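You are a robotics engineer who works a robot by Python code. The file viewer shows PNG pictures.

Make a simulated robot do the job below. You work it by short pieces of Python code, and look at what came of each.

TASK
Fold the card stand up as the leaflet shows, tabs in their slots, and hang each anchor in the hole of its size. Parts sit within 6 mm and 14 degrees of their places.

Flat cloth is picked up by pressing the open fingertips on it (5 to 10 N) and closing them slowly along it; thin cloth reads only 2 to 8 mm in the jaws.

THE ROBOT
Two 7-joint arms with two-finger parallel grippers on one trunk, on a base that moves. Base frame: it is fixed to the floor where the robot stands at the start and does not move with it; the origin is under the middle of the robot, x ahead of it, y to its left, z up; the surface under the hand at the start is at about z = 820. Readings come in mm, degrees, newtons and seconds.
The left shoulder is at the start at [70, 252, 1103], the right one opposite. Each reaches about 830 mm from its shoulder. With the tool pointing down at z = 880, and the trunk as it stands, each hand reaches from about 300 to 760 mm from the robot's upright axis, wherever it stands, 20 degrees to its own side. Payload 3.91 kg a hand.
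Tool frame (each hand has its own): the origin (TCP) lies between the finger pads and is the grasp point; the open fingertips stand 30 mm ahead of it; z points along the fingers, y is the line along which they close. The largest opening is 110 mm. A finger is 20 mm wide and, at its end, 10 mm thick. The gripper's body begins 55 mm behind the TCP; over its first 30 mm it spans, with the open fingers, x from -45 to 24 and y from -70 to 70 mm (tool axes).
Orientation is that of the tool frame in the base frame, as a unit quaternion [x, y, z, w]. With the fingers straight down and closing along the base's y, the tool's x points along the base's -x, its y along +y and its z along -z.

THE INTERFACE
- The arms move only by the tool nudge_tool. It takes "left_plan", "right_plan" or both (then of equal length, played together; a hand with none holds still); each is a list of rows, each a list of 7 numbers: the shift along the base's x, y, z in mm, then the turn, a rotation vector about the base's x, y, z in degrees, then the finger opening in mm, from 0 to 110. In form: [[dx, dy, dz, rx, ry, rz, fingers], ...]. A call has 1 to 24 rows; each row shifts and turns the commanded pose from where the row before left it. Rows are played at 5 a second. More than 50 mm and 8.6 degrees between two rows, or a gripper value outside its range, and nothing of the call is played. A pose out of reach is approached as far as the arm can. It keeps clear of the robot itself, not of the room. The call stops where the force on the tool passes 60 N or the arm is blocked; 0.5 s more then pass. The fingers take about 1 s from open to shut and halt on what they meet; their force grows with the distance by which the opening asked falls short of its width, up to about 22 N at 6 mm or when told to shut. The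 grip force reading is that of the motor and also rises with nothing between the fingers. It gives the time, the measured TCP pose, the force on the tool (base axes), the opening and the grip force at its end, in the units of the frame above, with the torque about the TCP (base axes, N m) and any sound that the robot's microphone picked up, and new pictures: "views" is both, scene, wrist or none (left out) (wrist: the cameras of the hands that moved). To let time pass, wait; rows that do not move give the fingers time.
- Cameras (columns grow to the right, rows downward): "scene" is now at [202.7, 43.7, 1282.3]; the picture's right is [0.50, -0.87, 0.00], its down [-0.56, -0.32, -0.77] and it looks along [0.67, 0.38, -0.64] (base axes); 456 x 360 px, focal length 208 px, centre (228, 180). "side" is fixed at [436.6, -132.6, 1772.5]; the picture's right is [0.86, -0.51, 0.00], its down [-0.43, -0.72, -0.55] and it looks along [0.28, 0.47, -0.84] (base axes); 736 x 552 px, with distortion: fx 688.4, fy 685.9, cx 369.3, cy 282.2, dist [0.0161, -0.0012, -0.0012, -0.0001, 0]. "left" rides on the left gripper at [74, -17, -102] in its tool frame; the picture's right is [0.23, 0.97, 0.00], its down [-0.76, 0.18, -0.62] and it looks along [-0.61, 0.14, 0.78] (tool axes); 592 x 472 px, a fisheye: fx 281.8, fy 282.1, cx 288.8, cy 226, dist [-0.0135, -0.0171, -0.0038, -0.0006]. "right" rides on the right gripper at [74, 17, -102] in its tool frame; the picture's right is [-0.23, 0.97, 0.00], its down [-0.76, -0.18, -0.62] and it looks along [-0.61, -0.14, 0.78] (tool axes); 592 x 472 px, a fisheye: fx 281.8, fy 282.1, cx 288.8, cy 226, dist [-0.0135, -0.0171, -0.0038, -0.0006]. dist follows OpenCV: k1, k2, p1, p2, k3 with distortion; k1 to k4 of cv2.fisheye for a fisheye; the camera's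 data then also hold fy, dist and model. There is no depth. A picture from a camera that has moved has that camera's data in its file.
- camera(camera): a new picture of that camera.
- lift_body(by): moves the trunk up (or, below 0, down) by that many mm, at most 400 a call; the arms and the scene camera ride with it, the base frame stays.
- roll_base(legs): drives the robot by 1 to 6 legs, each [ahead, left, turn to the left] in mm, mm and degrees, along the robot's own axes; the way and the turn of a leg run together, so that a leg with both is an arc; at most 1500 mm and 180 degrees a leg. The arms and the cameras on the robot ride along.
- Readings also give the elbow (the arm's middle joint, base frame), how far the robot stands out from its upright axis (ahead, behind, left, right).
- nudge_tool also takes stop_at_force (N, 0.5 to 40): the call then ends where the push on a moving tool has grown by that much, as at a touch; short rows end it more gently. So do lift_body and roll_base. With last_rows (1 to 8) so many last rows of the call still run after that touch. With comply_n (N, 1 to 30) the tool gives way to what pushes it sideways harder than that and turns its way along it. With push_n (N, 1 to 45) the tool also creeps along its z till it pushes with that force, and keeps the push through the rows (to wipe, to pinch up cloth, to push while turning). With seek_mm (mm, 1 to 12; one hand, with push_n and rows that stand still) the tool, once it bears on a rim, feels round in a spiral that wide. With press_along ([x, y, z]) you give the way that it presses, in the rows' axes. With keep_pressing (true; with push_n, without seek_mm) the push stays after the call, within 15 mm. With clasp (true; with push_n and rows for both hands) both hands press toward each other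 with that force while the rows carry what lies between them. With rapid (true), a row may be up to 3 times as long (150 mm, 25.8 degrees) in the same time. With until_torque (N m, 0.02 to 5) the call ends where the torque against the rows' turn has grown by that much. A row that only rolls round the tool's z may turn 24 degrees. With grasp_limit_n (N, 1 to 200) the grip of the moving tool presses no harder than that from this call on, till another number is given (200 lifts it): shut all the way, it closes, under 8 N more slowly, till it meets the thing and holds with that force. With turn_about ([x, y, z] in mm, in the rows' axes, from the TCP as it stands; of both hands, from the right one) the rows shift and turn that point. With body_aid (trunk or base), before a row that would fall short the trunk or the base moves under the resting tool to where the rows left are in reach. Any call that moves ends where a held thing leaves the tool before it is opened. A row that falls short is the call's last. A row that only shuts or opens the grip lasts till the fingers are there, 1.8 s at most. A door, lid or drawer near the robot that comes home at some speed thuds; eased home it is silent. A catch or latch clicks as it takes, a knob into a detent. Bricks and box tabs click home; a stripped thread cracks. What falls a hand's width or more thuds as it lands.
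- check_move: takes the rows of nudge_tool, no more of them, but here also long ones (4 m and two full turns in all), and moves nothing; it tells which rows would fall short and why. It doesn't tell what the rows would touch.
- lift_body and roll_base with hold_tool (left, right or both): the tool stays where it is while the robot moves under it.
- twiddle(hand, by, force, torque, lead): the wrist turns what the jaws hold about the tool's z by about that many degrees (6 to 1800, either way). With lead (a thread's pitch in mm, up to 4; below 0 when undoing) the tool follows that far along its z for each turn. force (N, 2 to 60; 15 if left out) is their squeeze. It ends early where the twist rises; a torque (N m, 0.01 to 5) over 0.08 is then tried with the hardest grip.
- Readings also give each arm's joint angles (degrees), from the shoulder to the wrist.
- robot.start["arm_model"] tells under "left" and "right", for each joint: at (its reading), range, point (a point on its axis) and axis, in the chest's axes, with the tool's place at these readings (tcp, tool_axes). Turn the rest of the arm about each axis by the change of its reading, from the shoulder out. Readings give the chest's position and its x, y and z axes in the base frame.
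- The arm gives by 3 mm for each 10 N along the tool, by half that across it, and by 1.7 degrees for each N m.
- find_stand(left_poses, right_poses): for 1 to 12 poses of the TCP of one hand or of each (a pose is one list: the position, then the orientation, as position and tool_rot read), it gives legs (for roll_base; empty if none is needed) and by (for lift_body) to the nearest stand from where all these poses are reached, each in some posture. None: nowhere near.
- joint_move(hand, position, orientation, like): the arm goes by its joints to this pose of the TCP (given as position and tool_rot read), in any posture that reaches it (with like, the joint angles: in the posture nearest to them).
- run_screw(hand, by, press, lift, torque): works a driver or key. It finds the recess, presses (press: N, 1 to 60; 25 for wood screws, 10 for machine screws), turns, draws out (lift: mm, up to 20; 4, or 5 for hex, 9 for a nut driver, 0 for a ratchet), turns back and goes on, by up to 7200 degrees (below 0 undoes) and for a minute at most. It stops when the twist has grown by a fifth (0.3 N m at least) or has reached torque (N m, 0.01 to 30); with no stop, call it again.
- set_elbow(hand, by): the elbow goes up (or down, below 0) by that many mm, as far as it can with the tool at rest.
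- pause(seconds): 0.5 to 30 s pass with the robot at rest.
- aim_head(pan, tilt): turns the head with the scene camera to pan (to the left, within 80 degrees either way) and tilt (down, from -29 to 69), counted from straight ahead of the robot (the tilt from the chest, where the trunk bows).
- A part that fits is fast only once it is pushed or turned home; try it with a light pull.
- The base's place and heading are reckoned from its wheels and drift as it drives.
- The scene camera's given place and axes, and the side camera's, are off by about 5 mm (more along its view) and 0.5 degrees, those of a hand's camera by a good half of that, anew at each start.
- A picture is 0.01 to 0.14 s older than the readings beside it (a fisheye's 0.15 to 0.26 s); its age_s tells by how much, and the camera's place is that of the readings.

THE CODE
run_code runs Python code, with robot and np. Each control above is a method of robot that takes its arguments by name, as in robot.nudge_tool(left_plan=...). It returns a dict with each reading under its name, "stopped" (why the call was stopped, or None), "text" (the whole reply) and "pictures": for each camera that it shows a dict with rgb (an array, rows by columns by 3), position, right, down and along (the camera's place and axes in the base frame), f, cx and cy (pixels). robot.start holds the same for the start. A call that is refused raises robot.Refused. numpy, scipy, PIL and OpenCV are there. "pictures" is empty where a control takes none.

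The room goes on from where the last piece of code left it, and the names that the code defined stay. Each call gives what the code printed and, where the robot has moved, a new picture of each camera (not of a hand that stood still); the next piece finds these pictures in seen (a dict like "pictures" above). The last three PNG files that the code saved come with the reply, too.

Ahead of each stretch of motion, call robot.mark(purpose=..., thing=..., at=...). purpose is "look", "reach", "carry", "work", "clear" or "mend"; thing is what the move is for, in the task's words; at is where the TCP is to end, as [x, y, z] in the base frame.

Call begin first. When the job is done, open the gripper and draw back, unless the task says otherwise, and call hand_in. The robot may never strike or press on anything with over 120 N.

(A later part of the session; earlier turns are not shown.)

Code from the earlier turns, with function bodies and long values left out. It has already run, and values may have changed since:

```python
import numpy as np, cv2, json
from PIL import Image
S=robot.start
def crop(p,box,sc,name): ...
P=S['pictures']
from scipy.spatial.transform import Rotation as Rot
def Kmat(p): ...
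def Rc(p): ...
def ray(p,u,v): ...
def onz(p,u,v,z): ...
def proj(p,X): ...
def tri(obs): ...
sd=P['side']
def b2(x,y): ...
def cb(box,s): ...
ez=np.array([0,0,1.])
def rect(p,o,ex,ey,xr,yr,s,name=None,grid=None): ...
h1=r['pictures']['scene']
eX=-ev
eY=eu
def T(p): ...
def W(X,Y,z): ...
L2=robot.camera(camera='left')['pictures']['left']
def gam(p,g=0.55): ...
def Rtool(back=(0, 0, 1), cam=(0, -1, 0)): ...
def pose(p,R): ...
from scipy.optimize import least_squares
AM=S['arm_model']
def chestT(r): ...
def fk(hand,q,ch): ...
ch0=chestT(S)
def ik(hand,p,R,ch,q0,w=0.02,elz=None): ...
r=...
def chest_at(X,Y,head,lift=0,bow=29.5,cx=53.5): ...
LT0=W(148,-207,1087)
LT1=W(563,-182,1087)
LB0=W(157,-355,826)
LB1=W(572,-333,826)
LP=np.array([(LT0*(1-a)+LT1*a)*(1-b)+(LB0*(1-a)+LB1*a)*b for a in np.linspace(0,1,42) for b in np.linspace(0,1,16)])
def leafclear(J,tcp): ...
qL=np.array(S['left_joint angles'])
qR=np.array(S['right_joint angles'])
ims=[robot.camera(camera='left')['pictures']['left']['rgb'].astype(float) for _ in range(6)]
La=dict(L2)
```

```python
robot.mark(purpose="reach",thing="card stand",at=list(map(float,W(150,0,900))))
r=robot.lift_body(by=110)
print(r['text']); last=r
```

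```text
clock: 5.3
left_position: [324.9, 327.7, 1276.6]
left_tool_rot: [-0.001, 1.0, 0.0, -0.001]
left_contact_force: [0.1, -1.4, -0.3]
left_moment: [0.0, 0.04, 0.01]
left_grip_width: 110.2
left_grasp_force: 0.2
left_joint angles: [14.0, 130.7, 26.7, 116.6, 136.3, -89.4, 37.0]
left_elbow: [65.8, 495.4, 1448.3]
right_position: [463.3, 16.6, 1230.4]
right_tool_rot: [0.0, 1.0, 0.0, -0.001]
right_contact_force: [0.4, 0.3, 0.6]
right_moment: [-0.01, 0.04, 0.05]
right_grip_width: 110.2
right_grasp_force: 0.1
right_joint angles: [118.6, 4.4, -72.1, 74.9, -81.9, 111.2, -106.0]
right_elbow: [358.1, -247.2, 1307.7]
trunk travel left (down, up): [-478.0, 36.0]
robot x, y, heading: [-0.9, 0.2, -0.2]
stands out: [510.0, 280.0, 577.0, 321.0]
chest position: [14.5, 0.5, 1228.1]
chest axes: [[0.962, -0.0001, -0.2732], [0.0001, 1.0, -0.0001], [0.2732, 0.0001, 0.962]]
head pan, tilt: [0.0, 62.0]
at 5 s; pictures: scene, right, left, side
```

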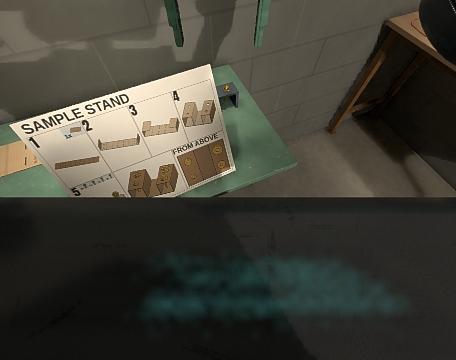

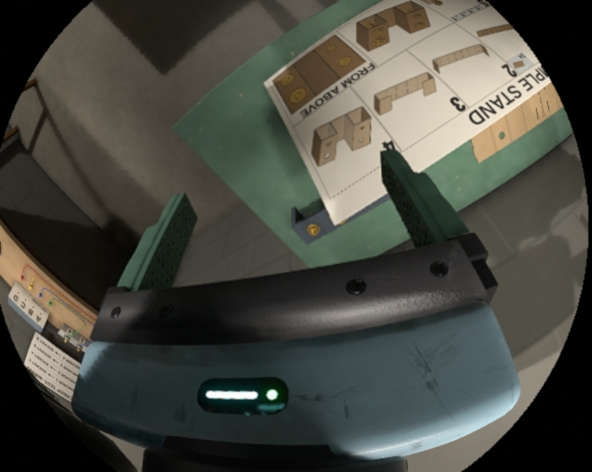

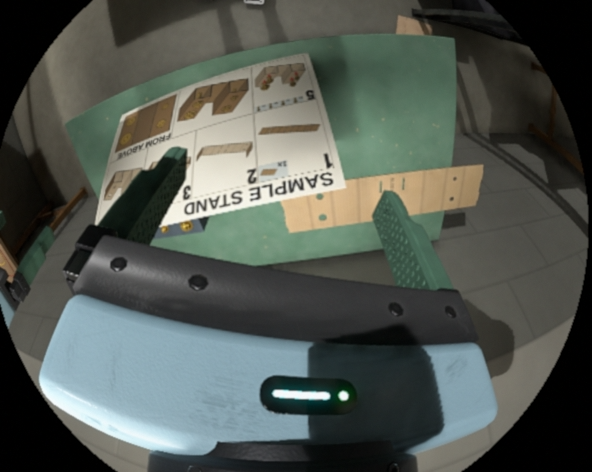

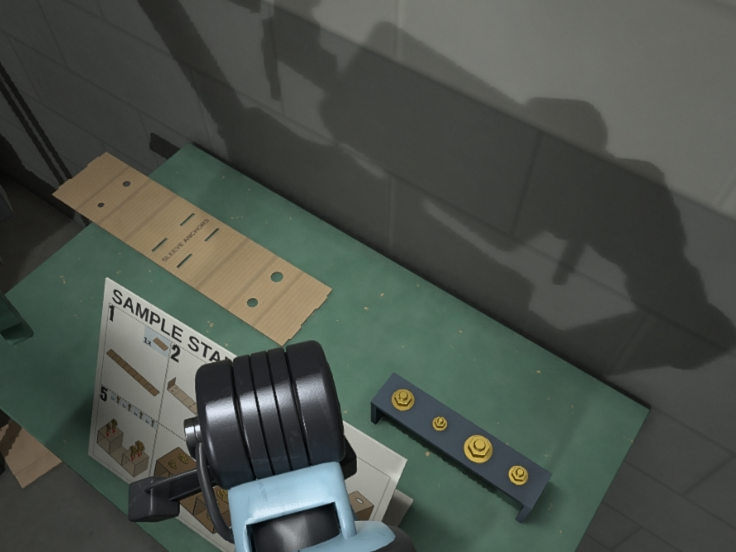

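```python
V=[]  # keep views for later measuring
V.append(dict(P)); V.append({k:v for k,v in seen.items()})
def chest_at(X,Y,head,z=1228.1,bow=15.86,cx=15.4):
    Rz=Rot.from_euler('z',head,degrees=True).as_matrix(); Ry=Rot.from_euler('y',bow,degrees=True).as_matrix()
    return W(X,Y,0)+Rz@np.array([cx,0,z]),Rz@Ry
def ik3(hand,p,R,ch,q0,j3):
    rg=np.array(AM[hand]['range']).copy(); rg[4]=[-360,360]; rg[6]=[-360,360]
    def f(q):
        pp,RR,J=fk(hand,q,ch)
        return [*(pp-p),*(3*np.degrees(Rot.from_matrix(RR@R.T).as_rotvec())),*(0.003*(q-q0)),q[2]-j3]
    s=least_squares(f,np.clip(q0,rg[:,0]+1,rg[:,1]-1),bounds=(rg[:,0],rg[:,1]))
    pp,RR,J=fk(hand,s.x,ch)
    return s.x,np.linalg.norm(s.fun[:6]),J
def un(v): v=np.array(v,float); return v/np.linalg.norm(v)
def tilt(a): return (np.sin(np.radians(a)),0,np.cos(np.radians(a)))
ch=chest_at(20,-530,23.5)
for hand,q0,sg,cases in (('left',np.array([110,20,110,80,80,50,120.]),1,[((163,0),tilt(-35),(-1,0,0)),((163,0),tilt(-50),(1,0,0)),((163,0),tilt(-40),(0,-1,0)),((-205,0),tilt(-45),(0,-1,0)),((-205,0),tilt(25),(0,-1,0)),((-57,0),tilt(0),(0,-1,0)),((-50,-45),(-.2,-.6,.77),(-1,0,0)),((-50,-45),(-.2,-.6,.77),(0,-1,0))]),
   ('right',np.array([110,20,-110,80,-80,50,-120.]),-1,[((250,0),tilt(0),(0,-1,0)),((220,0),tilt(30),(0,-1,0)),((205,0),tilt(-25),(0,-1,0)),((57,0),tilt(0),(0,-1,0)),((70,0),tilt(20),(0,-1,0)),((70,0),tilt(20),(1,0,0))])):
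    for (X,Y),b,c in cases:
        R=Rtool(b,c); p=W(X,Y,828)-30*R[:,2]
        for j3 in (60,100,135):
            q,e,J=ik3(hand,p,R,ch,q0,sg*j3)
            print(hand,X,np.round(b,2),c,q.round(0),'err',round(e,1),'elbow',T(J[3]).round(0),leafclear(J,p))
```

```text
left 163 [-0.6  0.   0.8] (-1, 0, 0) [ 82. -23.  58.   2. 158.  67.  93.] err 40.3 elbow [-125. -200. 1108.] [274, 245, 292]
left 163 [-0.6  0.   0.8] (-1, 0, 0) [ 82. -23. 101.   2. 116.  67.  92.] err 41.0 elbow [-129. -206. 1091.] [277, 247, 292]
left 163 [-0.6  0.   0.8] (-1, 0, 0) [ 83. -23. 138.   2.  78.  66.  92.] err 39.4 elbow [-121. -214. 1081.] [268, 240, 291]
left 163 [-0.8  0.   0.6] (1, 0, 0) [ 79. -22.  60.   2. 167.  65. 264.] err 29.1 elbow [-130. -205. 1093.] [278, 251, 296]
left 163 [-0.8  0.   0.6] (1, 0, 0) [ 80. -22. 100.   2. 127.  64. 263.] err 29.1 elbow [-133. -211. 1078.] [281, 253, 296]
left 163 [-0.8  0.   0.6] (1, 0, 0) [ 80. -22. 135.   2.  92.  64. 263.] err 29.1 elbow [-127. -219. 1067.] [275, 249, 296]
left 163 [-0.6  0.   0.8] (0, -1, 0) [ 81. -23.  59.   2. 160.  66. 181.] err 33.8 elbow [-126. -202. 1104.] [274, 245, 293]
left 163 [-0.6  0.   0.8] (0, -1, 0) [ 82. -23. 100.   2. 119.  66. 180.] err 34.4 elbow [-129. -208. 1088.] [277, 247, 293]
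left 163 [-0.6  0.   0.8] (0, -1, 0) [ 82. -23. 137.   2.  82.  65. 180.] err 33.2 elbow [-121. -216. 1077.] [269, 241, 292]
left -205 [-0.7  0.   0.7] (0, -1, 0) [ 66. -16.  63.  68. 165. 115. 144.] err 5.3 elbow [-165. -237. 1022.] [315, 315, 480]
left -205 [-0.7  0.   0.7] (0, -1, 0) [ 86. -19. 100.  68. 129. 105. 125.] err 0.0 elbow [-153. -193. 1105.] [301, 301, 480]
left -205 [-0.7  0.   0.7] (0, -1, 0) [103. -10. 135.  68.  98.  86. 117.] err 0.0 elbow [-195. -165. 1185.] [359, 359, 480]
left -205 [0.4 0.  0.9] (0, -1, 0) [ 52. -23.  16.  70. 128. 101. 170.] err 15.7 elbow [-109. -289.  991.] [262, 261, 359]
left -205 [0.4 0.  0.9] (0, -1, 0) [105. -23. 147.  48.  17.  63. 189.] err 49.6 elbow [-117. -183. 1194.] [286, 285, 399]
left -205 [0.4 0.  0.9] (0, -1, 0) [105. -23. 147.  48.  17.  63. 189.] err 49.6 elbow [-117. -183. 1194.] [286, 285, 399]
left -57 [0. 0. 1.] (0, -1, 0) [ 87. -19.  60.   2. 114.  88. 198.] err 59.2 elbow [-146. -185. 1132.] [298, 278, 339]
left -57 [0. 0. 1.] (0, -1, 0) [ 88. -19. 100.   2.  74.  87. 198.] err 59.2 elbow [-149. -190. 1116.] [298, 278, 339]
left -57 [0. 0. 1.] (0, -1, 0) [ 93. -23. 137.  15.  40.  81. 194.] err 60.2 elbow [-121. -194. 1131.] [272, 261, 343]
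left -50 [-0.2 -0.6  0.8] (-1, 0, 0) [106. -23. 147.  92. 130.  76. -20.] err 132.4 elbow [-117. -182. 1200.] [289, 289, 318]
left -50 [-0.2 -0.6  0.8] (-1, 0, 0) [106. -23. 147.  92. 130.  76. -20.] err 132.4 elbow [-117. -182. 1200.] [289, 289, 318]
left -50 [-0.2 -0.6  0.8] (-1, 0, 0) [106. -23. 147.  92. 130.  76. -20.] err 132.4 elbow [-117. -182. 1200.] [289, 289, 318]
left -50 [-0.2 -0.6  0.8] (0, -1, 0) [106. -23. 147.  92. 130.  76.  79.] err 132.4 elbow [-117. -182. 1200.] [289, 289, 318]
left -50 [-0.2 -0.6  0.8] (0, -1, 0) [106. -23. 147.  92. 130.  76.  79.] err 132.4 elbow [-117. -182. 1200.] [289, 289, 318]
left -50 [-0.2 -0.6  0.8] (0, -1, 0) [106. -23. 147.  92. 130.  76.  79.] err 132.4 elbow [-117. -182. 1200.] [289, 289, 318]
right 250 [0. 0. 1.] (0, -1, 0) [  68.   32.  -60.   81. -122.   92. -140.] err 0.0 elbow [ 428. -252. 1054.] [37, 7, 204]
right 250 [0. 0. 1.] (0, -1, 0) [  93.   36. -100.   81.  -98.   71. -132.] err 0.0 elbow [ 443. -217. 1152.] [70, 47, 204]
right 250 [0. 0. 1.] (0, -1, 0) [ 113.   27. -135.   81.  -74.   50. -134.] err 0.0 elbow [ 404. -189. 1238.] [151, 111, 204]
right 220 [0.5 0.  0.9] (0, -1, 0) [  66.   39.  -60.   77.  -92.   71. -155.] err 0.0 elbow [ 463. -276. 1059.] [62, 10, 207]
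right 220 [0.5 0.  0.9] (0, -1, 0) [  89.   43. -100.   77.  -67.   52. -159.] err 0.0 elbow [ 475. -242. 1143.] [78, 25, 207]
right 220 [0.5 0.  0.9] (0, -1, 0) [ 109.   35. -135.   77.  -33.   38. -175.] err 0.0 elbow [ 444. -209. 1215.] [129, 81, 207]
right 205 [-0.4  0.   0.9] (0, -1, 0) [  67.   13.  -60.   71. -150.  111. -137.] err 0.0 elbow [ 321. -227. 1029.] [6, 6, 218]
right 205 [-0.4  0.   0.9] (0, -1, 0) [  90.   17. -100.   71. -113.   93. -121.] err 0.0 elbow [ 340. -182. 1129.] [44, 44, 218]
right 205 [-0.4  0.   0.9] (0, -1, 0) [ 109.    7. -135.   71.  -84.   71. -118.] err 0.0 elbow [ 293. -162. 1218.] [131, 114, 218]
right 57 [0. 0. 1.] (0, -1, 0) [  70.    5.  -60.   67. -133.   96. -131.] err 0.0 elbow [ 277. -217. 1038.] [13, 13, 229]
right 57 [0. 0. 1.] (0, -1, 0) [  92.    9. -100.   67.  -98.   74. -120.] err 0.0 elbow [ 296. -173. 1139.] [57, 57, 229]
right 57 [0. 0. 1.] (0, -1, 0) [ 110.   -0. -135.   67.  -64.   52. -124.] err 0.0 elbow [ 249. -162. 1227.] [139, 125, 229]
right 70 [0.3 0.  0.9] (0, -1, 0) [  68.   18.  -60.   75. -115.   79. -135.] err 0.0 elbow [ 350. -231. 1033.] [7, 7, 213]
right 70 [0.3 0.  0.9] (0, -1, 0) [  91.   22. -100.   75.  -86.   56. -130.] err 0.0 elbow [ 369. -187. 1136.] [49, 46, 213]
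right 70 [0.3 0.  0.9] (0, -1, 0) [ 110.   12. -135.   75.  -50.   35. -142.] err 0.0 elbow [ 322. -165. 1227.] [139, 117, 213]
right 70 [0.3 0.  0.9] (1, 0, 0) [  68.   18.  -60.   75. -115.   79. -225.] err 0.0 elbow [ 350. -231. 1033.] [7, 7, 213]
right 70 [0.3 0.  0.9] (1, 0, 0) [  91.   22. -100.   75.  -86.   56. -220.] err 0.0 elbow [ 369. -187. 1136.] [49, 46, 213]
right 70 [0.3 0.  0.9] (1, 0, 0) [ 110.   12. -135.   75.  -50.   35. -232.] err 0.0 elbow [ 322. -165. 1227.] [139, 117, 213]
at 5 s; pictures: none, as the robot has not moved
```

```python
hand='left'; q0=np.array([110,20,-110,80,-80,50,-120.])
for (X,Y),b,c in [((163,0),tilt(-35),(-1,0,0)),((163,0),tilt(-50),(1,0,0)),((163,-40),tilt(-45),(0,-1,0)),((-205,0),tilt(-45),(0,-1,0)),((-205,0),tilt(25),(0,-1,0)),((-57,0),tilt(0),(0,-1,0)),((-50,-45),(-.2,-.6,.77),(-1,0,0)),((-50,-45),(-.2,-.6,.77),(0,-1,0))]:
    R=Rtool(b,c); p=W(X,Y,828)-30*R[:,2]
    for j3 in (60,100,135):
        q,e,J=ik3(hand,p,R,ch,q0,-j3)
        print(hand,X,np.round(b,2),c,q.round(0),'err',round(e,1),'elbow',T(J[3]).round(0),'sh',T(J[1]).round(0),'wr',T(J[5]).round(0))
```

```text
left 163 [-0.6  0.   0.8] (-1, 0, 0) [  69.   -5.  -60.   51. -113.   64. -229.] err 0.0 elbow [-174. -223. 1038.] sh [-232. -495. 1223.] wr [  37.    0. 1008.]
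left 163 [-0.6  0.   0.8] (-1, 0, 0) [  87.   -2. -100.   51.  -73.   44. -228.] err 0.0 elbow [-189. -183. 1111.] sh [-232. -495. 1223.] wr [  37.    0. 1008.]
left 163 [-0.6  0.   0.8] (-1, 0, 0) [ 102.  -10. -135.   51.  -21.   31. -248.] err 0.0 elbow [-154. -174. 1178.] sh [-232. -495. 1223.] wr [  37.    0. 1008.]
left 163 [-0.8  0.   0.6] (1, 0, 0) [ 66.  -1. -60.  53. -96.  54. -62.] err 0.0 elbow [-203. -232. 1019.] sh [-232. -495. 1223.] wr [ -6.  -0. 969.]
left 163 [-0.8  0.   0.6] (1, 0, 0) [  83.    3. -100.   53.  -51.   35.  -70.] err 0.0 elbow [-218. -189. 1090.] sh [-232. -495. 1223.] wr [ -6.  -0. 969.]
left 163 [-0.8  0.   0.6] (1, 0, 0) [  98.   -5. -135.   52.   10.   29. -101.] err 0.0 elbow [-182. -172. 1155.] sh [-232. -495. 1223.] wr [ -6.  -0. 969.]
left 163 [-0.7  0.   0.7] (0, -1, 0) [  61.    2.  -60.   67. -109.   58. -138.] err 0.0 elbow [-220. -248.  999.] sh [-232. -495. 1223.] wr [  7. -40. 984.]
left 163 [-0.7  0.   0.7] (0, -1, 0) [  84.    7. -100.   67.  -73.   33. -137.] err 0.0 elbow [-241. -187. 1093.] sh [-232. -495. 1223.] wr [  7. -40. 984.]
left 163 [-0.7  0.   0.7] (0, -1, 0) [ 103.   -3. -135.   67.   -0.   19. -180.] err 0.0 elbow [-192. -166. 1182.] sh [-232. -495. 1223.] wr [  7. -40. 984.]
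left -205 [-0.7  0.   0.7] (0, -1, 0) [  64.   43.  -60.   68.  -71.   68. -174.] err 0.0 elbow [-438. -289. 1059.] sh [-232. -495. 1223.] wr [-361.    0.  984.]
left -205 [-0.7  0.   0.7] (0, -1, 0) [  86.   45. -100.   68.  -42.   54. -185.] err 0.0 elbow [-448. -258. 1129.] sh [-232. -495. 1223.] wr [-361.    0.  984.]
left -205 [-0.7  0.   0.7] (0, -1, 0) [ 103.   38. -135.   68.   -7.   47. -203.] err 0.0 elbow [-422. -223. 1188.] sh [-232. -495. 1223.] wr [-361.    0.  984.]
left -205 [0.4 0.  0.9] (0, -1, 0) [  67.   19.  -60.   75. -148.  110. -139.] err 0.0 elbow [-313. -234. 1031.] sh [-232. -495. 1223.] wr [-112.    0. 1027.]
left -205 [0.4 0.  0.9] (0, -1, 0) [  90.   22. -100.   75. -114.   92. -123.] err 0.0 elbow [-332. -190. 1132.] sh [-232. -495. 1223.] wr [-112.    0. 1027.]
left -205 [0.4 0.  0.9] (0, -1, 0) [ 109.   13. -135.   75.  -87.   70. -119.] err 0.0 elbow [-286. -166. 1221.] sh [-232. -495. 1223.] wr [-112.    0. 1027.]
left -57 [0. 0. 1.] (0, -1, 0) [  69.   11.  -60.   72. -131.   96. -132.] err 0.0 elbow [-272. -221. 1037.] sh [-232. -495. 1223.] wr [ -57.    0. 1048.]
left -57 [0. 0. 1.] (0, -1, 0) [  92.   15. -100.   72.  -99.   73. -121.] err 0.0 elbow [-292. -177. 1141.] sh [-232. -495. 1223.] wr [ -57.    0. 1048.]
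left -57 [0. 0. 1.] (0, -1, 0) [ 111.    6. -135.   72.  -67.   51. -124.] err 0.0 elbow [-244. -162. 1233.] sh [-232. -495. 1223.] wr [ -57.    0. 1048.]
left -50 [-0.2 -0.6  0.8] (-1, 0, 0) [  46.   27.  -60.  111. -168.   73. -208.] err 0.0 elbow [-361. -329.  963.] sh [-232. -495. 1223.] wr [ -94. -177.  998.]
left -50 [-0.2 -0.6  0.8] (-1, 0, 0) [  79.   32. -100.  111. -161.   64. -176.] err 0.0 elbow [-385. -233. 1084.] sh [-232. -495. 1223.] wr [ -94. -177.  998.]
left -50 [-0.2 -0.6  0.8] (-1, 0, 0) [ 107.   19. -135.  111. -159.   53. -142.] err 0.0 elbow [-320. -173. 1209.] sh [-232. -495. 1223.] wr [ -94. -177.  998.]
left -50 [-0.2 -0.6  0.8] (0, -1, 0) [  46.   27.  -60.  111. -168.   73. -110.] err 0.0 elbow [-361. -329.  963.] sh [-232. -495. 1223.] wr [ -94. -177.  998.]
left -50 [-0.2 -0.6  0.8] (0, -1, 0) [  79.   32. -100.  111. -161.   64.  -77.] err 0.0 elbow [-385. -233. 1084.] sh [-232. -495. 1223.] wr [ -94. -177.  998.]
left -50 [-0.2 -0.6  0.8] (0, -1, 0) [ 107.   19. -135.  111. -159.   53.  -43.] err 0.0 elbow [-320. -173. 1209.] sh [-232. -495. 1223.] wr [ -94. -177.  998.]
at 5 s; pictures: none, as the robot has not moved
```

```python
chn=chestT(last); qL=np.array(last['left_joint angles']); qR=np.array(last['right_joint angles'])
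R0=Rot.from_quat([0,1,0,0]).as_matrix()
for tgt,Rt in (([430,230,1180],R0),([440,230,1180],Rot.from_euler('x',-30,degrees=True).as_matrix()@R0)):
    q,e,J=ik3('left',np.array(tgt,float),Rt,chn,np.array([110,20,-110,90,100,-80,55.]),-105)
    print(q.round(0),e)
    for t in np.linspace(0,1,9):
        p,R,J=fk('left',qL+(q-qL)*t,chn); print(p.round(0),'T',T(p).round(0),'elb',J[3].round(0),T(J[3]).round(0),leafclear(J,p+30*R[:,2]))
```

```text
[ 138.   47. -105.  108.  113.  -92.   59.] 0.00010737042473121206
[ 325.  328. 1276.] T [ 201. -311. 1276.] elb [  68.  496. 1449.] [ -56. -480. 1449.] [416, 394, 192]
[ 316.  391. 1269.] T [ 138. -295. 1269.] elb [  22.  537. 1397.] [-112. -506. 1397.] [416, 382, 175]
[ 314.  424. 1239.] T [ 108. -283. 1239.] elb [   6.  567. 1333.] [-146. -509. 1333.] [413, 355, 148]
[ 329.  423. 1204.] T [ 115. -271. 1204.] elb [  23.  583. 1273.] [-154. -487. 1273.] [401, 313, 113]
[ 355.  391. 1176.] T [ 154. -259. 1176.] elb [  67.  585. 1230.] [-138. -446. 1230.] [374, 267, 86]
[ 382.  341. 1163.] T [ 211. -254. 1163.] elb [ 125.  574. 1217.] [-105. -397. 1217.] [333, 231, 77]
[ 403.  287. 1161.] T [ 269. -256. 1161.] elb [ 184.  551. 1235.] [ -60. -352. 1235.] [292, 220, 80]
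[ 417.  246. 1167.] T [ 312. -260. 1167.] elb [ 228.  518. 1281.] [ -12. -325. 1281.] [278, 239, 84]
[ 430.  230. 1180.] T [ 332. -255. 1180.] elb [ 247.  478. 1347.] [  32. -324. 1347.] [305, 283, 85]
[ 134.   60. -105.  107.  127.  -74.   44.] 0.00015062545520636134
[ 325.  328. 1276.] T [ 201. -311. 1276.] elb [  68.  496. 1449.] [ -56. -480. 1449.] [416, 394, 192]
[ 320.  384. 1272.] T [ 147. -294. 1272.] elb [  22.  532. 1405.] [-108. -508. 1405.] [416, 384, 178]
[ 320.  417. 1251.] T [ 117. -281. 1251.] elb [   0.  560. 1348.] [-142. -517. 1348.] [415, 363, 155]
[ 334.  421. 1222.] T [ 118. -266. 1222.] elb [   6.  578. 1292.] [-156. -504. 1292.] [409, 328, 125]
[ 358.  399. 1197.] T [ 148. -253. 1197.] elb [  37.  586. 1248.] [-151. -473. 1248.] [392, 284, 100]
[ 387.  357. 1182.] T [ 198. -244. 1182.] elb [  83.  583. 1225.] [-130. -432. 1225.] [364, 244, 86]
[ 410.  306. 1177.] T [ 255. -242. 1177.] elb [ 135.  571. 1229.] [ -98. -389. 1229.] [330, 221, 84]
[ 427.  259. 1177.] T [ 304. -245. 1177.] elb [ 180.  551. 1258.] [ -62. -356. 1258.] [306, 223, 87]
[ 440.  230. 1180.] T [ 336. -245. 1180.] elb [ 208.  525. 1308.] [ -27. -341. 1308.] [308, 248, 87]
at 5 s; pictures: none, as the robot has not moved
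```

```python
tgt=np.array([490,170,1215.]); Rt=Rot.from_euler('x',-20,degrees=True).as_matrix()@R0
q,e,J=ik3('left',tgt,Rt,chn,np.array([110,20,-110,90,100,-80,55.]),-100)
print(q.round(0),e,J[3])
for t in np.linspace(0,1,9):
    p,R,J=fk('left',qL+(q-qL)*t,chn); print(p.round(0),leafclear(J,p+30*R[:,2]),np.linalg.norm(p-last['right_position']).round())
tgt=np.array([490,215,1215.])
q,e,J=ik3('left',tgt,Rt,chn,q,-100); print(q.round(0),e,J[3])
robot.mark(purpose="reach",thing="card stand",at=list(tgt))
r=robot.joint_move(hand='left',position=list(tgt),orientation=pose(tgt,Rt)[3:],like=list(map(float,q)))
print(r['text']); last=r
```

```text
[ 133.   41. -100.   92.  123.  -82.   50.] 8.356380582708563e-05 [ 275.1  450.4 1342.1]
[ 325.  328. 1276.] [416, 394, 192] 343.0
[ 325.  391. 1275.] [416, 385, 177] 401.0
[ 332.  426. 1252.] [412, 360, 151] 431.0
[ 356.  428. 1220.] [396, 319, 116] 425.0
[ 392.  395. 1196.] [364, 268, 90] 387.0
[ 429.  338. 1187.] [316, 224, 81] 326.0
[ 458.  270. 1190.] [267, 208, 85] 256.0
[ 476.  209. 1200.] [251, 227, 95] 195.0
[ 490.  170. 1215.] [285, 277, 106] 156.0
[ 133.   47. -100.   92.  123.  -85.   46.] 1.9375090058335335e-05 [ 257.9  474.2 1333.2]
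clock: 10.4
left_position: [489.3, 214.3, 1214.2]
left_tool_rot: [0.0, 0.985, -0.174, 0.001]
left_contact_force: [0.0, 0.0, 0.1]
left_moment: [-0.01, 0.0, 0.02]
left_grip_width: 110.2
left_grasp_force: 0.1
left_joint angles: [129.2, 47.0, -94.4, 91.9, 120.2, -87.4, 47.1]
left_elbow: [261.9, 474.1, 1318.1]
right_position: [462.9, 17.4, 1231.0]
right_tool_rot: [0.0, 1.0, 0.0, 0.0]
right_contact_force: [0.6, -0.7, 0.6]
right_moment: [-0.06, -0.01, 0.0]
right_grip_width: 110.2
right_grasp_force: 0.1
right_joint angles: [118.6, 4.4, -72.1, 75.0, -81.9, 111.3, -105.9]
right_elbow: [357.3, -250.6, 1308.4]
trunk travel left (down, up): [-478.0, 36.0]
robot x, y, heading: [-1.0, 0.2, -0.2]
stands out: [542.0, 280.0, 545.0, 321.0]
chest position: [12.8, 0.3, 1228.0]
chest axes: [[0.9624, 0.0, -0.2715], [0.0, 1.0, 0.0], [0.2715, 0.0, 0.9624]]
head pan, tilt: [0.0, 62.0]
at 10 s; pictures: scene, left, side
```

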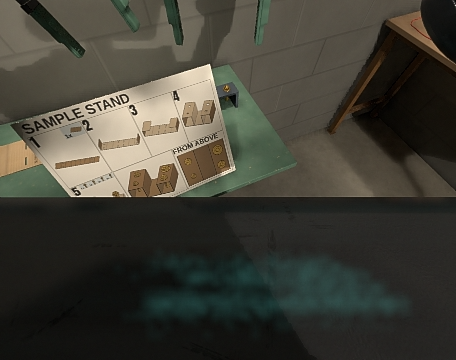

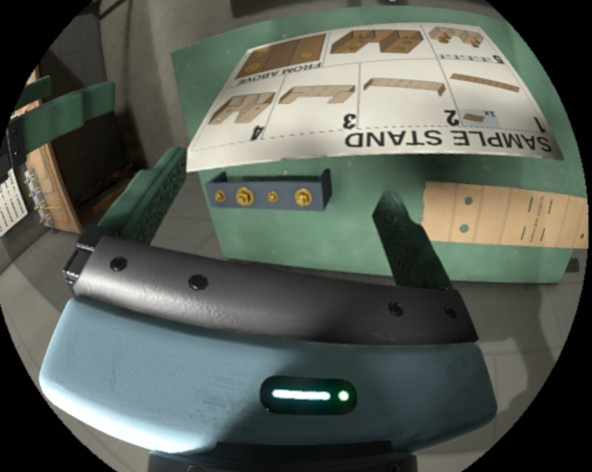

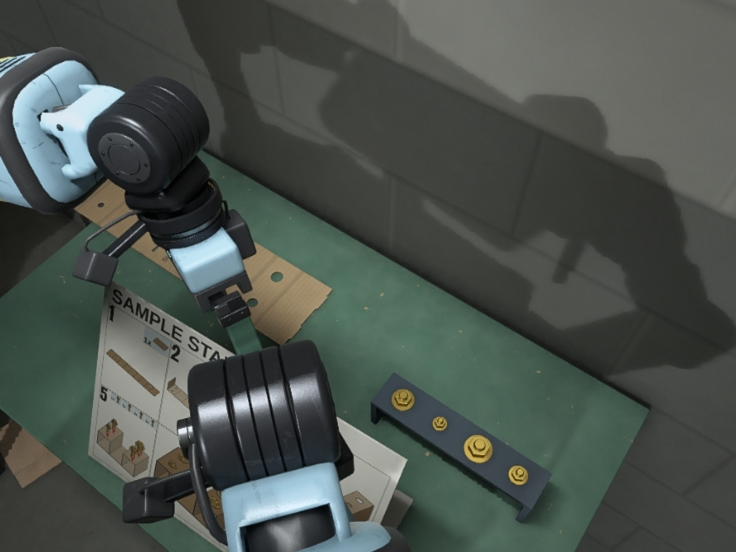

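```python
V.append(dict(seen))
robot.mark(purpose="reach",thing="card stand",at=list(map(float,W(-175,-40,1215))))
r=robot.roll_base(legs=[[86,357,23.7]])
print(r['text']); last=r
print(T([*r['robot x, y, heading'][:2],0]))
```

```text
clock: 14.2
left_position: [373.7, 748.2, 1215.1]
left_tool_rot: [-0.203, 0.963, -0.171, 0.038]
left_contact_force: [0.0, -0.4, -0.1]
left_moment: [0.0, 0.03, -0.01]
left_grip_width: 110.2
left_grasp_force: 0.2
left_joint angles: [129.2, 47.0, -94.3, 91.9, 120.2, -87.4, 47.1]
left_elbow: [58.5, 894.7, 1320.3]
right_position: [427.9, 555.5, 1232.4]
right_tool_rot: [-0.206, 0.979, 0.0, 0.001]
right_contact_force: [-0.3, 0.5, -0.3]
right_moment: [0.0, 0.0, 0.02]
right_grip_width: 110.2
right_grasp_force: 0.1
right_joint angles: [118.6, 4.4, -72.1, 75.0, -81.9, 111.3, -105.9]
right_elbow: [438.6, 269.8, 1307.1]
trunk travel left (down, up): [-477.0, 37.0]
robot x, y, heading: [10.1, 355.5, 23.9]
stands out: [542.0, 280.0, 544.0, 322.0]
chest position: [23.3, 359.6, 1228.4]
chest axes: [[0.8806, 0.3885, -0.2715], [-0.4034, 0.915, 0.0007], [0.2487, 0.1089, 0.9624]]
head pan, tilt: [-0.1, 62.0]
[  49.5 -589.5    0. ]
at 14 s; pictures: scene, right, left, side
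```

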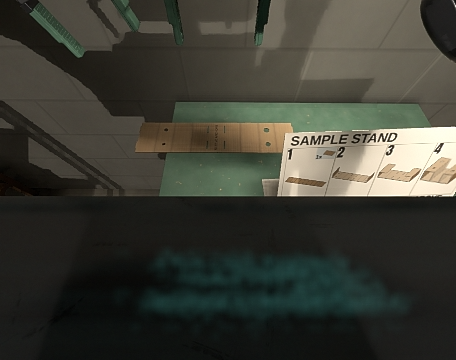

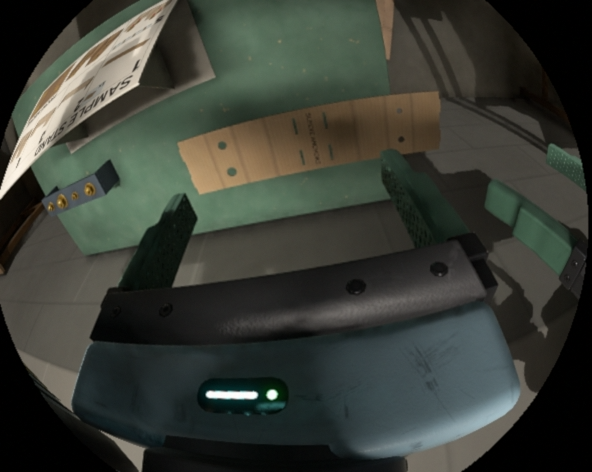

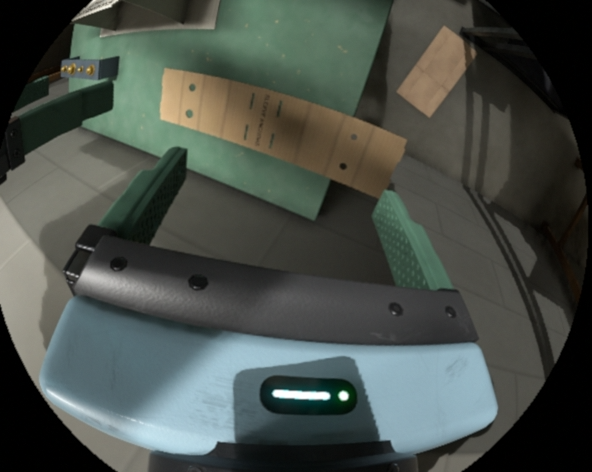

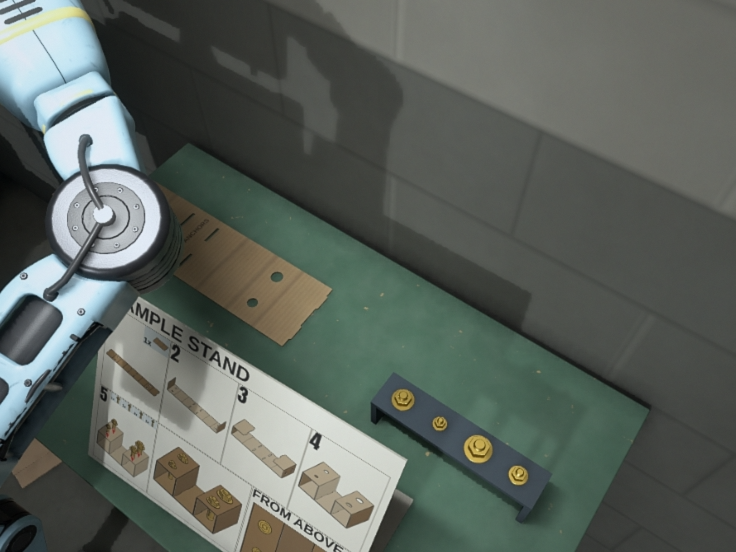

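```python
V.append(dict(seen))
print('shelf foot',T(onz(seen['left'],463,32,0)))
print('card corners left cam',[T(onz(seen['left'],u,v,826)) for u,v in [(165,68),(160,119),(407,139),(377,197)]])
print('leaflet plate',[T(onz(seen['right'],u,v,828)) for u,v in [(215,77),(72,153)]])
robot.mark(purpose="reach",thing="card stand",at=list(map(float,W(-165,-40,1215))))
r=robot.roll_base(legs=[[60,8,0]])
print(r['text']); last=r
print(T([*r['robot x, y, heading'][:2],0]))
```

```text
shelf foot [-445.3 -494.5    0. ]
card corners left cam [array([270.1, -68. , 826. ]), array([273.3,  60.1, 826. ]), array([-255.3,  -67.7,  826. ]), array([-248.6,   60.6,  826. ])]
leaflet plate [array([ 158.8, -165.8,  828. ]), array([ 565.7, -143.1,  828. ])]
clock: 15.7
left_position: [421.5, 777.8, 1215.1]
left_tool_rot: [-0.203, 0.964, -0.171, 0.039]
left_contact_force: [0.1, -1.4, -0.3]
left_moment: [0.0, -0.01, 0.0]
left_grip_width: 110.2
left_grasp_force: 0.1
left_joint angles: [129.2, 47.0, -94.3, 91.9, 120.2, -87.4, 47.1]
left_elbow: [109.9, 922.1, 1322.6]
right_position: [476.5, 585.1, 1232.3]
right_tool_rot: [-0.206, 0.979, 0.0, 0.002]
right_contact_force: [-0.7, -0.6, -0.2]
right_moment: [0.0, -0.01, -0.02]
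right_grip_width: 110.2
right_grasp_force: 0.0
right_joint angles: [118.6, 4.4, -72.1, 75.0, -81.9, 111.3, -105.9]
right_elbow: [488.2, 299.1, 1308.0]
trunk travel left (down, up): [-477.0, 37.0]
robot x, y, heading: [63.2, 379.4, 23.8]
stands out: [540.0, 280.0, 545.0, 321.0]
chest position: [72.4, 388.8, 1228.5]
chest axes: [[0.8809, 0.3887, -0.2702], [-0.4037, 0.9149, 0.0002], [0.2473, 0.1089, 0.9628]]
head pan, tilt: [-0.1, 62.0]
[  48.8 -531.3    0. ]
at 16 s; pictures: scene, right, left, side
```

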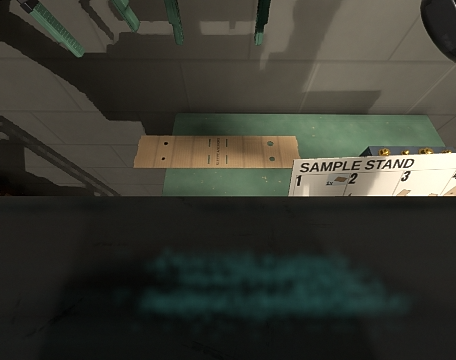

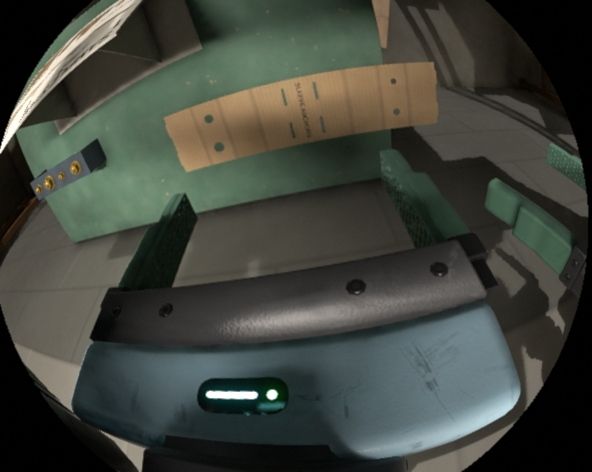

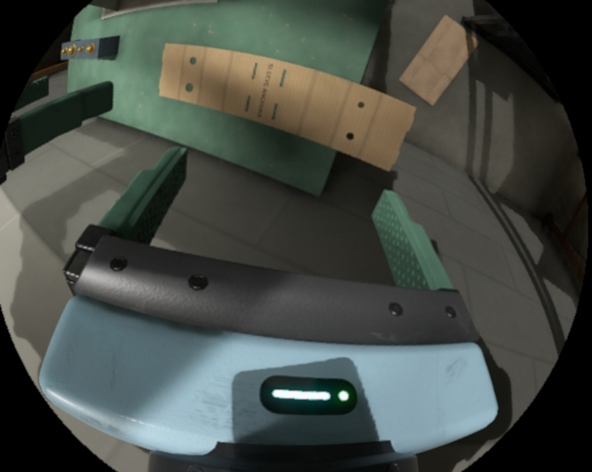

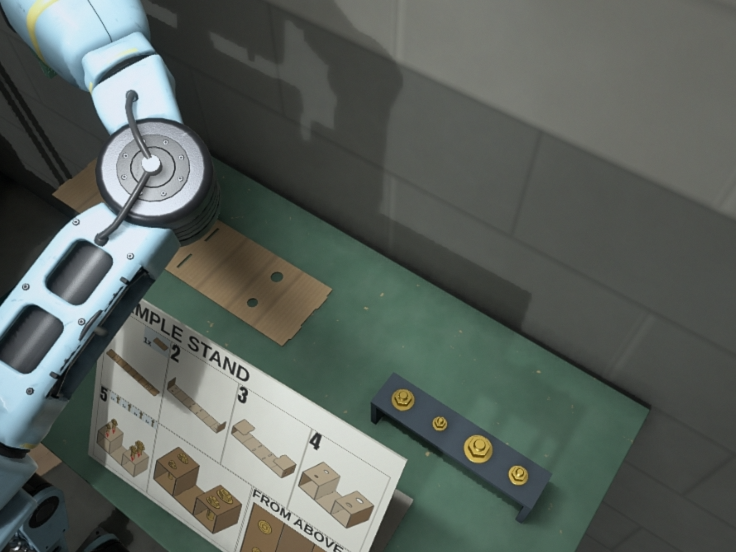

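```python
V.append(dict(seen))
def holefit(p,X,Y,z,rad,s=4):
    im=rect(p,W(X,Y,z),eX,eY,(-22,22),(-22,22),s).astype(float)
    f=(im[...,0]-im[...,1]*1.0)  # card is redder
    k=np.zeros((int(2*(rad+4)*s)|1,)*2,np.float32); c=k.shape[0]//2
    yy,xx=np.mgrid[:k.shape[0],:k.shape[1]]; k[:]=np.clip(np.hypot(xx-c,yy-c)-rad*s+.5,0,1)
    m=cv2.matchTemplate(f.astype(np.float32),k,cv2.TM_CCOEFF_NORMED); _,mx,_,loc=cv2.minMaxLoc(m)
    Xh=X-22+(loc[0]+c)/s; Yh=Y-22+(loc[1]+c)/s
    return proj(p,W(Xh,Yh,z))[0],(Xh,Yh,round(mx,2))
HOLES=[(-176,-31,5.5),(-176,31,7),(176,-31,8.5),(176,31,10)]
for X,Y,rad in HOLES:
    obs=[]
    for c in ('scene','left','right'):
        uv,inf=holefit(seen[c],X+4,Y,827,rad); obs.append((seen[c],*uv)); print(c,inf,end=' ')
    Xw,e=tri(obs); print('->',T(Xw),np.round(e,1))
chn=chestT(last); qR=np.array(last['right_joint angles'])
RW=Rtool(tilt(0),(0,1,0))
q,e,J=ik3('right',W(250,0,960),RW,chn,np.array([115,25,-135,85,-74,55,50.]),-140); print(q.round(0),e)
for t in np.linspace(0,1,11):
    p,R,J=fk('right',qR+(q-qR)*t,chn); print(T(p).round(0),'cam',T(p+R@[74,17,-102]).round(0),'elb',T(J[3]).round(0),leafclear(J,p+30*R[:,2]))
print(T(last['left_position']))
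```

```text
scene (-168.0, -34.0, 0.76) left (-166.0, -33.75, 0.89) right (-162.25, -35.0, 0.89) -> [-165.7  -34.1  826. ] [2.6 0.6 2.9]
scene (-168.25, 27.75, 0.81) left (-165.75, 28.25, 0.88) right (-163.0, 26.75, 0.89) -> [-165.8   27.7  826.6] [2.4 0.7 2.5]
scene (180.75, -33.5, 0.88) left (185.75, -34.75, 0.89) right (189.25, -33.0, 0.89) -> [183.4 -35.  831. ] [3.6 0.7 4.2]
scene (180.25, 27.5, 0.88) left (186.0, 26.5, 0.89) right (187.75, 28.25, 0.86) -> [182.4  25.3 831.9] [3.3 0.3 3.5]
[ 128.   24. -140.   87.  -62.   54.   45.] 7.073759030319411e-05
[  25.  -70. 1232.] cam [   8. -144. 1334.] elb [ 291. -175. 1307.] [207, 220, 217]
[  30.  -59. 1205.] cam [  -8. -126. 1306.] elb [ 302. -176. 1309.] [208, 222, 208]
[  39.  -48. 1177.] cam [ -17. -102. 1278.] elb [ 313. -176. 1310.] [210, 224, 202]
[  52.  -37. 1148.] cam [ -18.  -72. 1249.] elb [ 324. -178. 1312.] [211, 225, 197]
[  70.  -27. 1119.] cam [  -7.  -40. 1220.] elb [ 336. -179. 1314.] [213, 227, 196]
[  91.  -18. 1090.] cam [  14.   -7. 1191.] elb [ 348. -181. 1315.] [215, 226, 197]
[ 116.  -10. 1062.] cam [  47.   24. 1163.] elb [ 360. -184. 1316.] [216, 220, 199]
[ 145.   -4. 1034.] cam [  91.   50. 1136.] elb [ 373. -187. 1317.] [218, 211, 203]
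[ 177.   -0. 1008.] cam [ 144.   69. 1110.] elb [ 386. -191. 1318.] [220, 200, 205]
[212.   1. 983.] cam [ 203.   77. 1085.] elb [ 399. -195. 1319.] [222, 188, 204]
[250.  -0. 960.] cam [ 267.   74. 1062.] elb [ 412. -200. 1320.] [224, 175, 200]
[-173.7  -43.9 1215.1]
at 16 s; pictures: none, as the robot has not moved
```

```python
C0=W(9,-3.5,0)
tgt=W(250,0,945)
RW=Rtool(tilt(4),(0,1,0))
q,e,J=ik3('right',tgt,RW,chn,q,-140); print(q.round(0),e)
robot.mark(purpose="reach",thing="right end flap of the card",at=list(map(float,W(250,0,856))))
r=robot.joint_move(hand='right',position=list(map(float,tgt)),orientation=pose(tgt,RW)[3:],like=list(map(float,q)))
last=r
def cur(h,r=None):
    r=r or last
    return np.array(r[h+'_position'],float),Rot.from_quat(r[h+'_tool_rot']).as_matrix()
Bm=np.array([eX,eY,ez])
def st(r=None):
    r=r or last
    print('t',r['clock'],'stopped',r['stopped'])
    for h in ('left','right'):
        p,R=cur(h,r)
        print(h[0].upper(),'tcp',T(p),'tip',T(p+30*R[:,2]),'back',np.array2string(Bm@-R[:,2],precision=3),'F',Bm@r[h+'_contact_force'],'M',np.array2string(Bm@r[h+'_moment'],precision=2),'w',r[h+'_grip_width'],r[h+'_grasp_force'],'q',np.round(r[h+'_joint angles']))
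    p,R,J=fk('right',r['right_joint angles'],chestT(r)); print('R elbow',T(J[3]),'leaf',leafclear(J,p),'chest',r['chest position'])
    known=set(S.keys())
    for k in r:
        if k not in known: print('  *',k,r[k])
st()
```

```text
[ 126.   27. -140.   88.  -61.   50.   42.] 2.3051896976403855e-05
t 19.7 stopped None
L tcp [-183.2  -38.2 1215. ] tip [-172.8  -38.  1186.8] back [-0.345 -0.006  0.939] F [-0.1  0.2  0.3] M [ 0.01 -0.01  0.01] w 110.2 0.1 q [129.  47. -94.  92. 120. -87.  47.]
R tcp [250.3  -0.5 945.4] tip [248.2  -0.5 915.5] back [ 0.069 -0.002  0.998] F [-0.8  0.1  0.4] M [0.   0.   0.03] w 110.2 0.0 q [ 126.   28. -139.   88.  -63.   51.   43.]
R elbow [ 424.2 -201.3 1306.4] leaf [214, 160, 194] chest [72.9, 389.9, 1229.1]
at 20 s; pictures: scene, right, side
```

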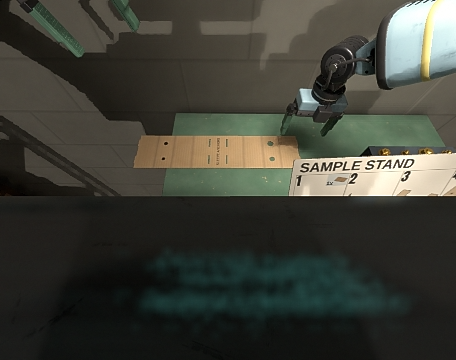

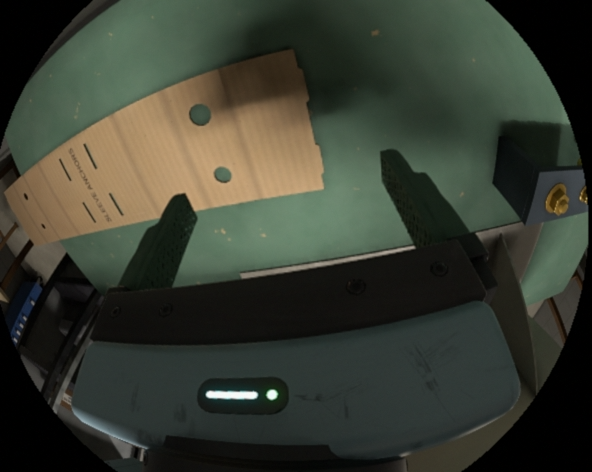

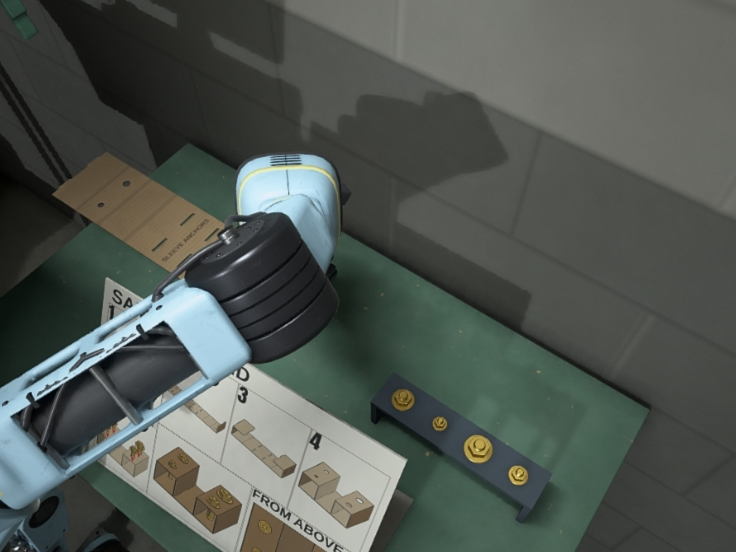

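```python
V.append(dict(seen))
def avg(c,n=4):
    ps=[robot.camera(camera=c)['pictures'][c] for _ in range(n)]
    p=dict(ps[-1]); p['rgb']=np.mean([x['rgb'].astype(float) for x in ps],0).round().astype(np.uint8); return p
def show(p,box,s,name,pts3=None,lines=None,g=0.7):
    im=np.array(Image.fromarray(gam(p,g)['rgb']).crop(box).resize((int((box[2]-box[0])*s),int((box[3]-box[1])*s)),Image.BICUBIC))
    f=lambda X:((proj(p,X)-box[:2]+.5)*s-.5)
    if pts3 is not None:
        for u,v in f(pts3): cv2.circle(im,(int(round(u)),int(round(v))),2,(255,0,0),-1)
    for ln in (lines or []):
        ln=np.array(ln); Q=np.concatenate([np.linspace(a,b,8) for a,b in zip(ln[:-1],ln[1:])])
        cv2.polylines(im,[np.round(f(Q)).astype(np.int32)],False,(0,255,255),1,cv2.LINE_AA)
    Image.fromarray(im).save(name)
def tips(h,r=None,w=None):
    r=r or last; p,R=cur(h,r); w=r[h+'_grip_width'] if w is None else w
    return np.array([p+R@np.array([x,sg*(w/2+t),z]) for sg in (-1,1) for x in (-10,10) for t in (0,10) for z in (30,0)])
show(P['right'],(340,130,460,260),8,'a.png',tips('right',S))
show(P['right'],(110,170,230,300),8,'b.png',tips('right',S))
pr=avg('right')
rect(pr,W(0,0,827),eX,-eY,(-40,290),(-80,80),4.5,'c.png',10);
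```

```text
at 20 s; pictures: a.png, b.png, c.png
```

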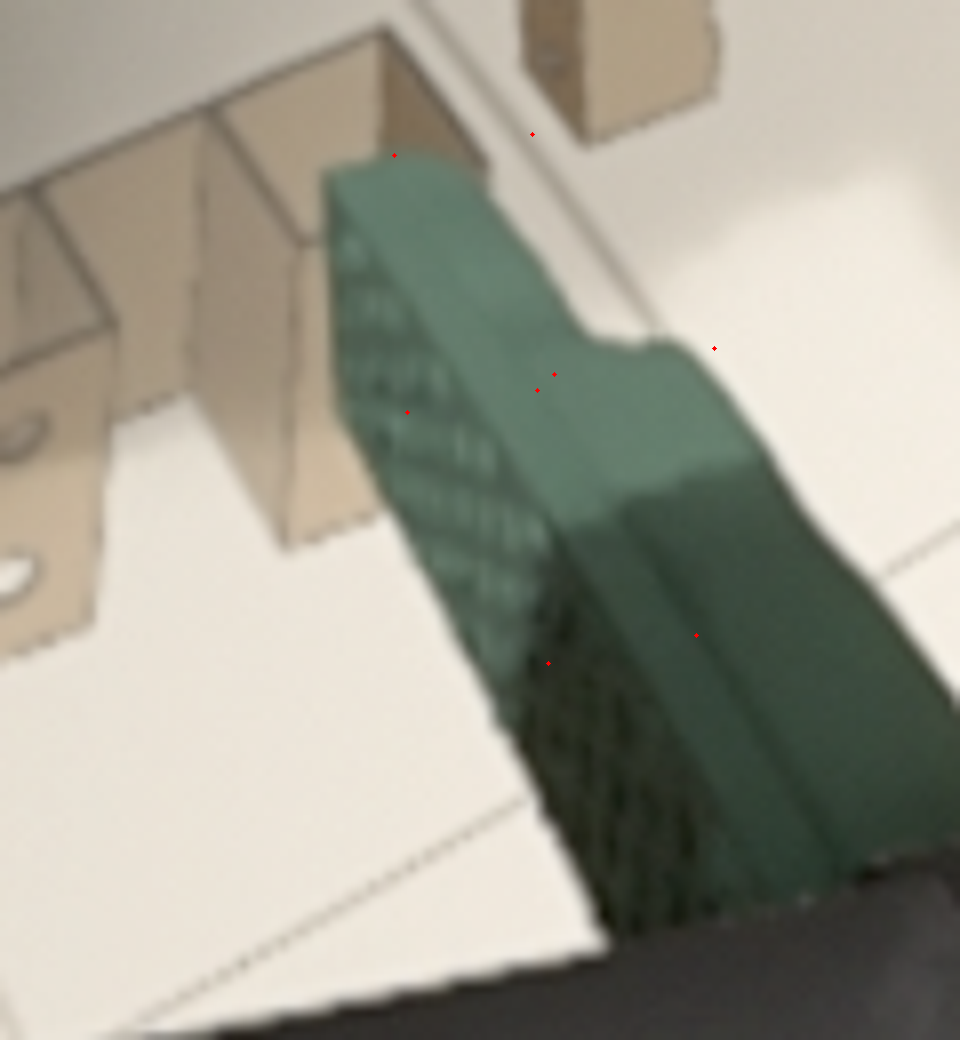

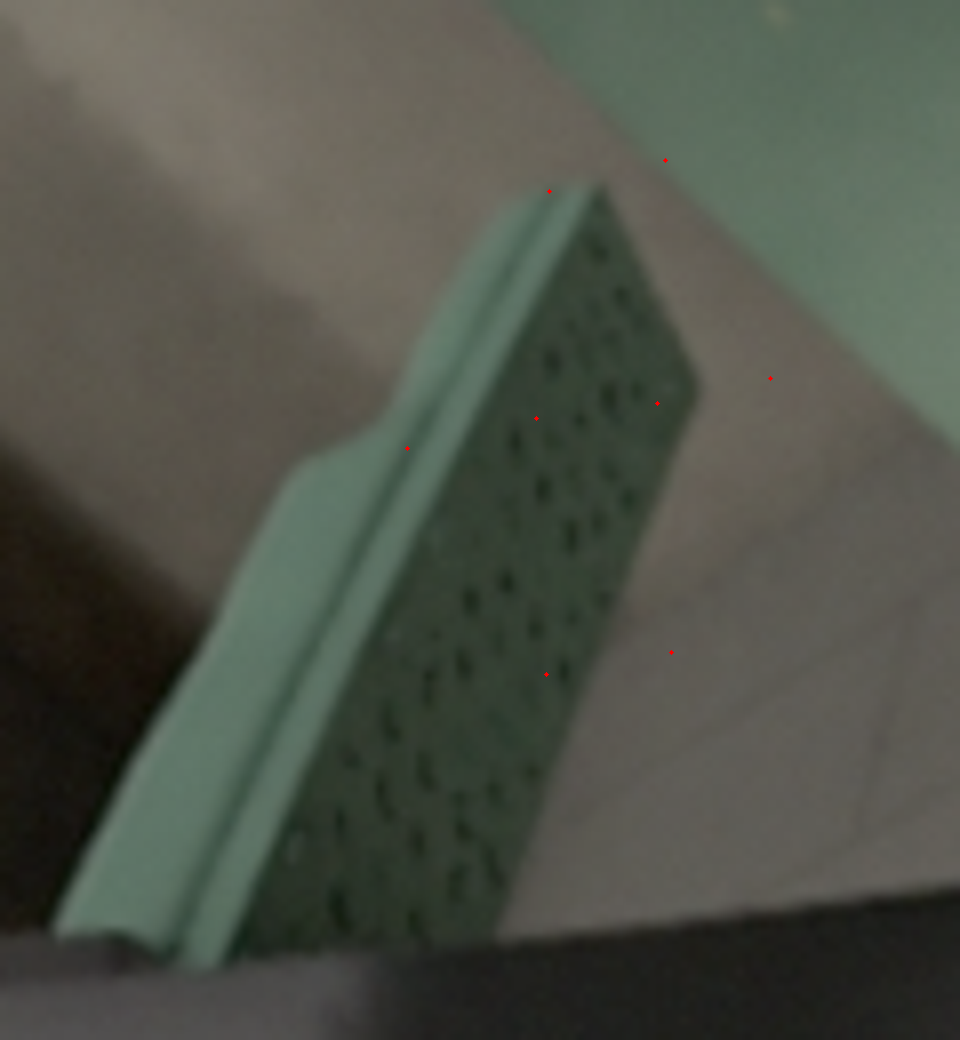

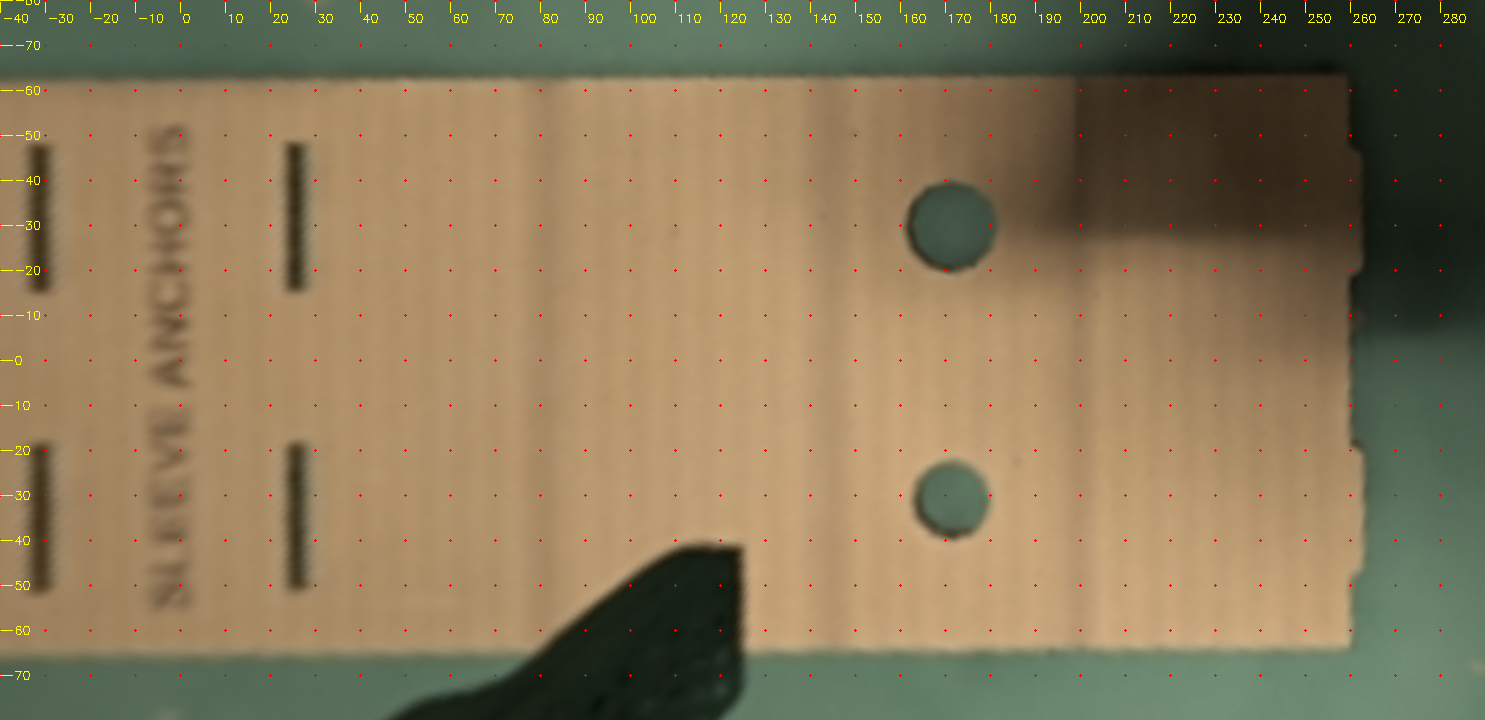

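```python
show(P['left'],(340,170,460,300),8,'a.png',tips('left',S))
show(P['left'],(110,130,230,260),8,'b.png',tips('left',S))
```

```text
at 20 s; pictures: a.png, b.png
```

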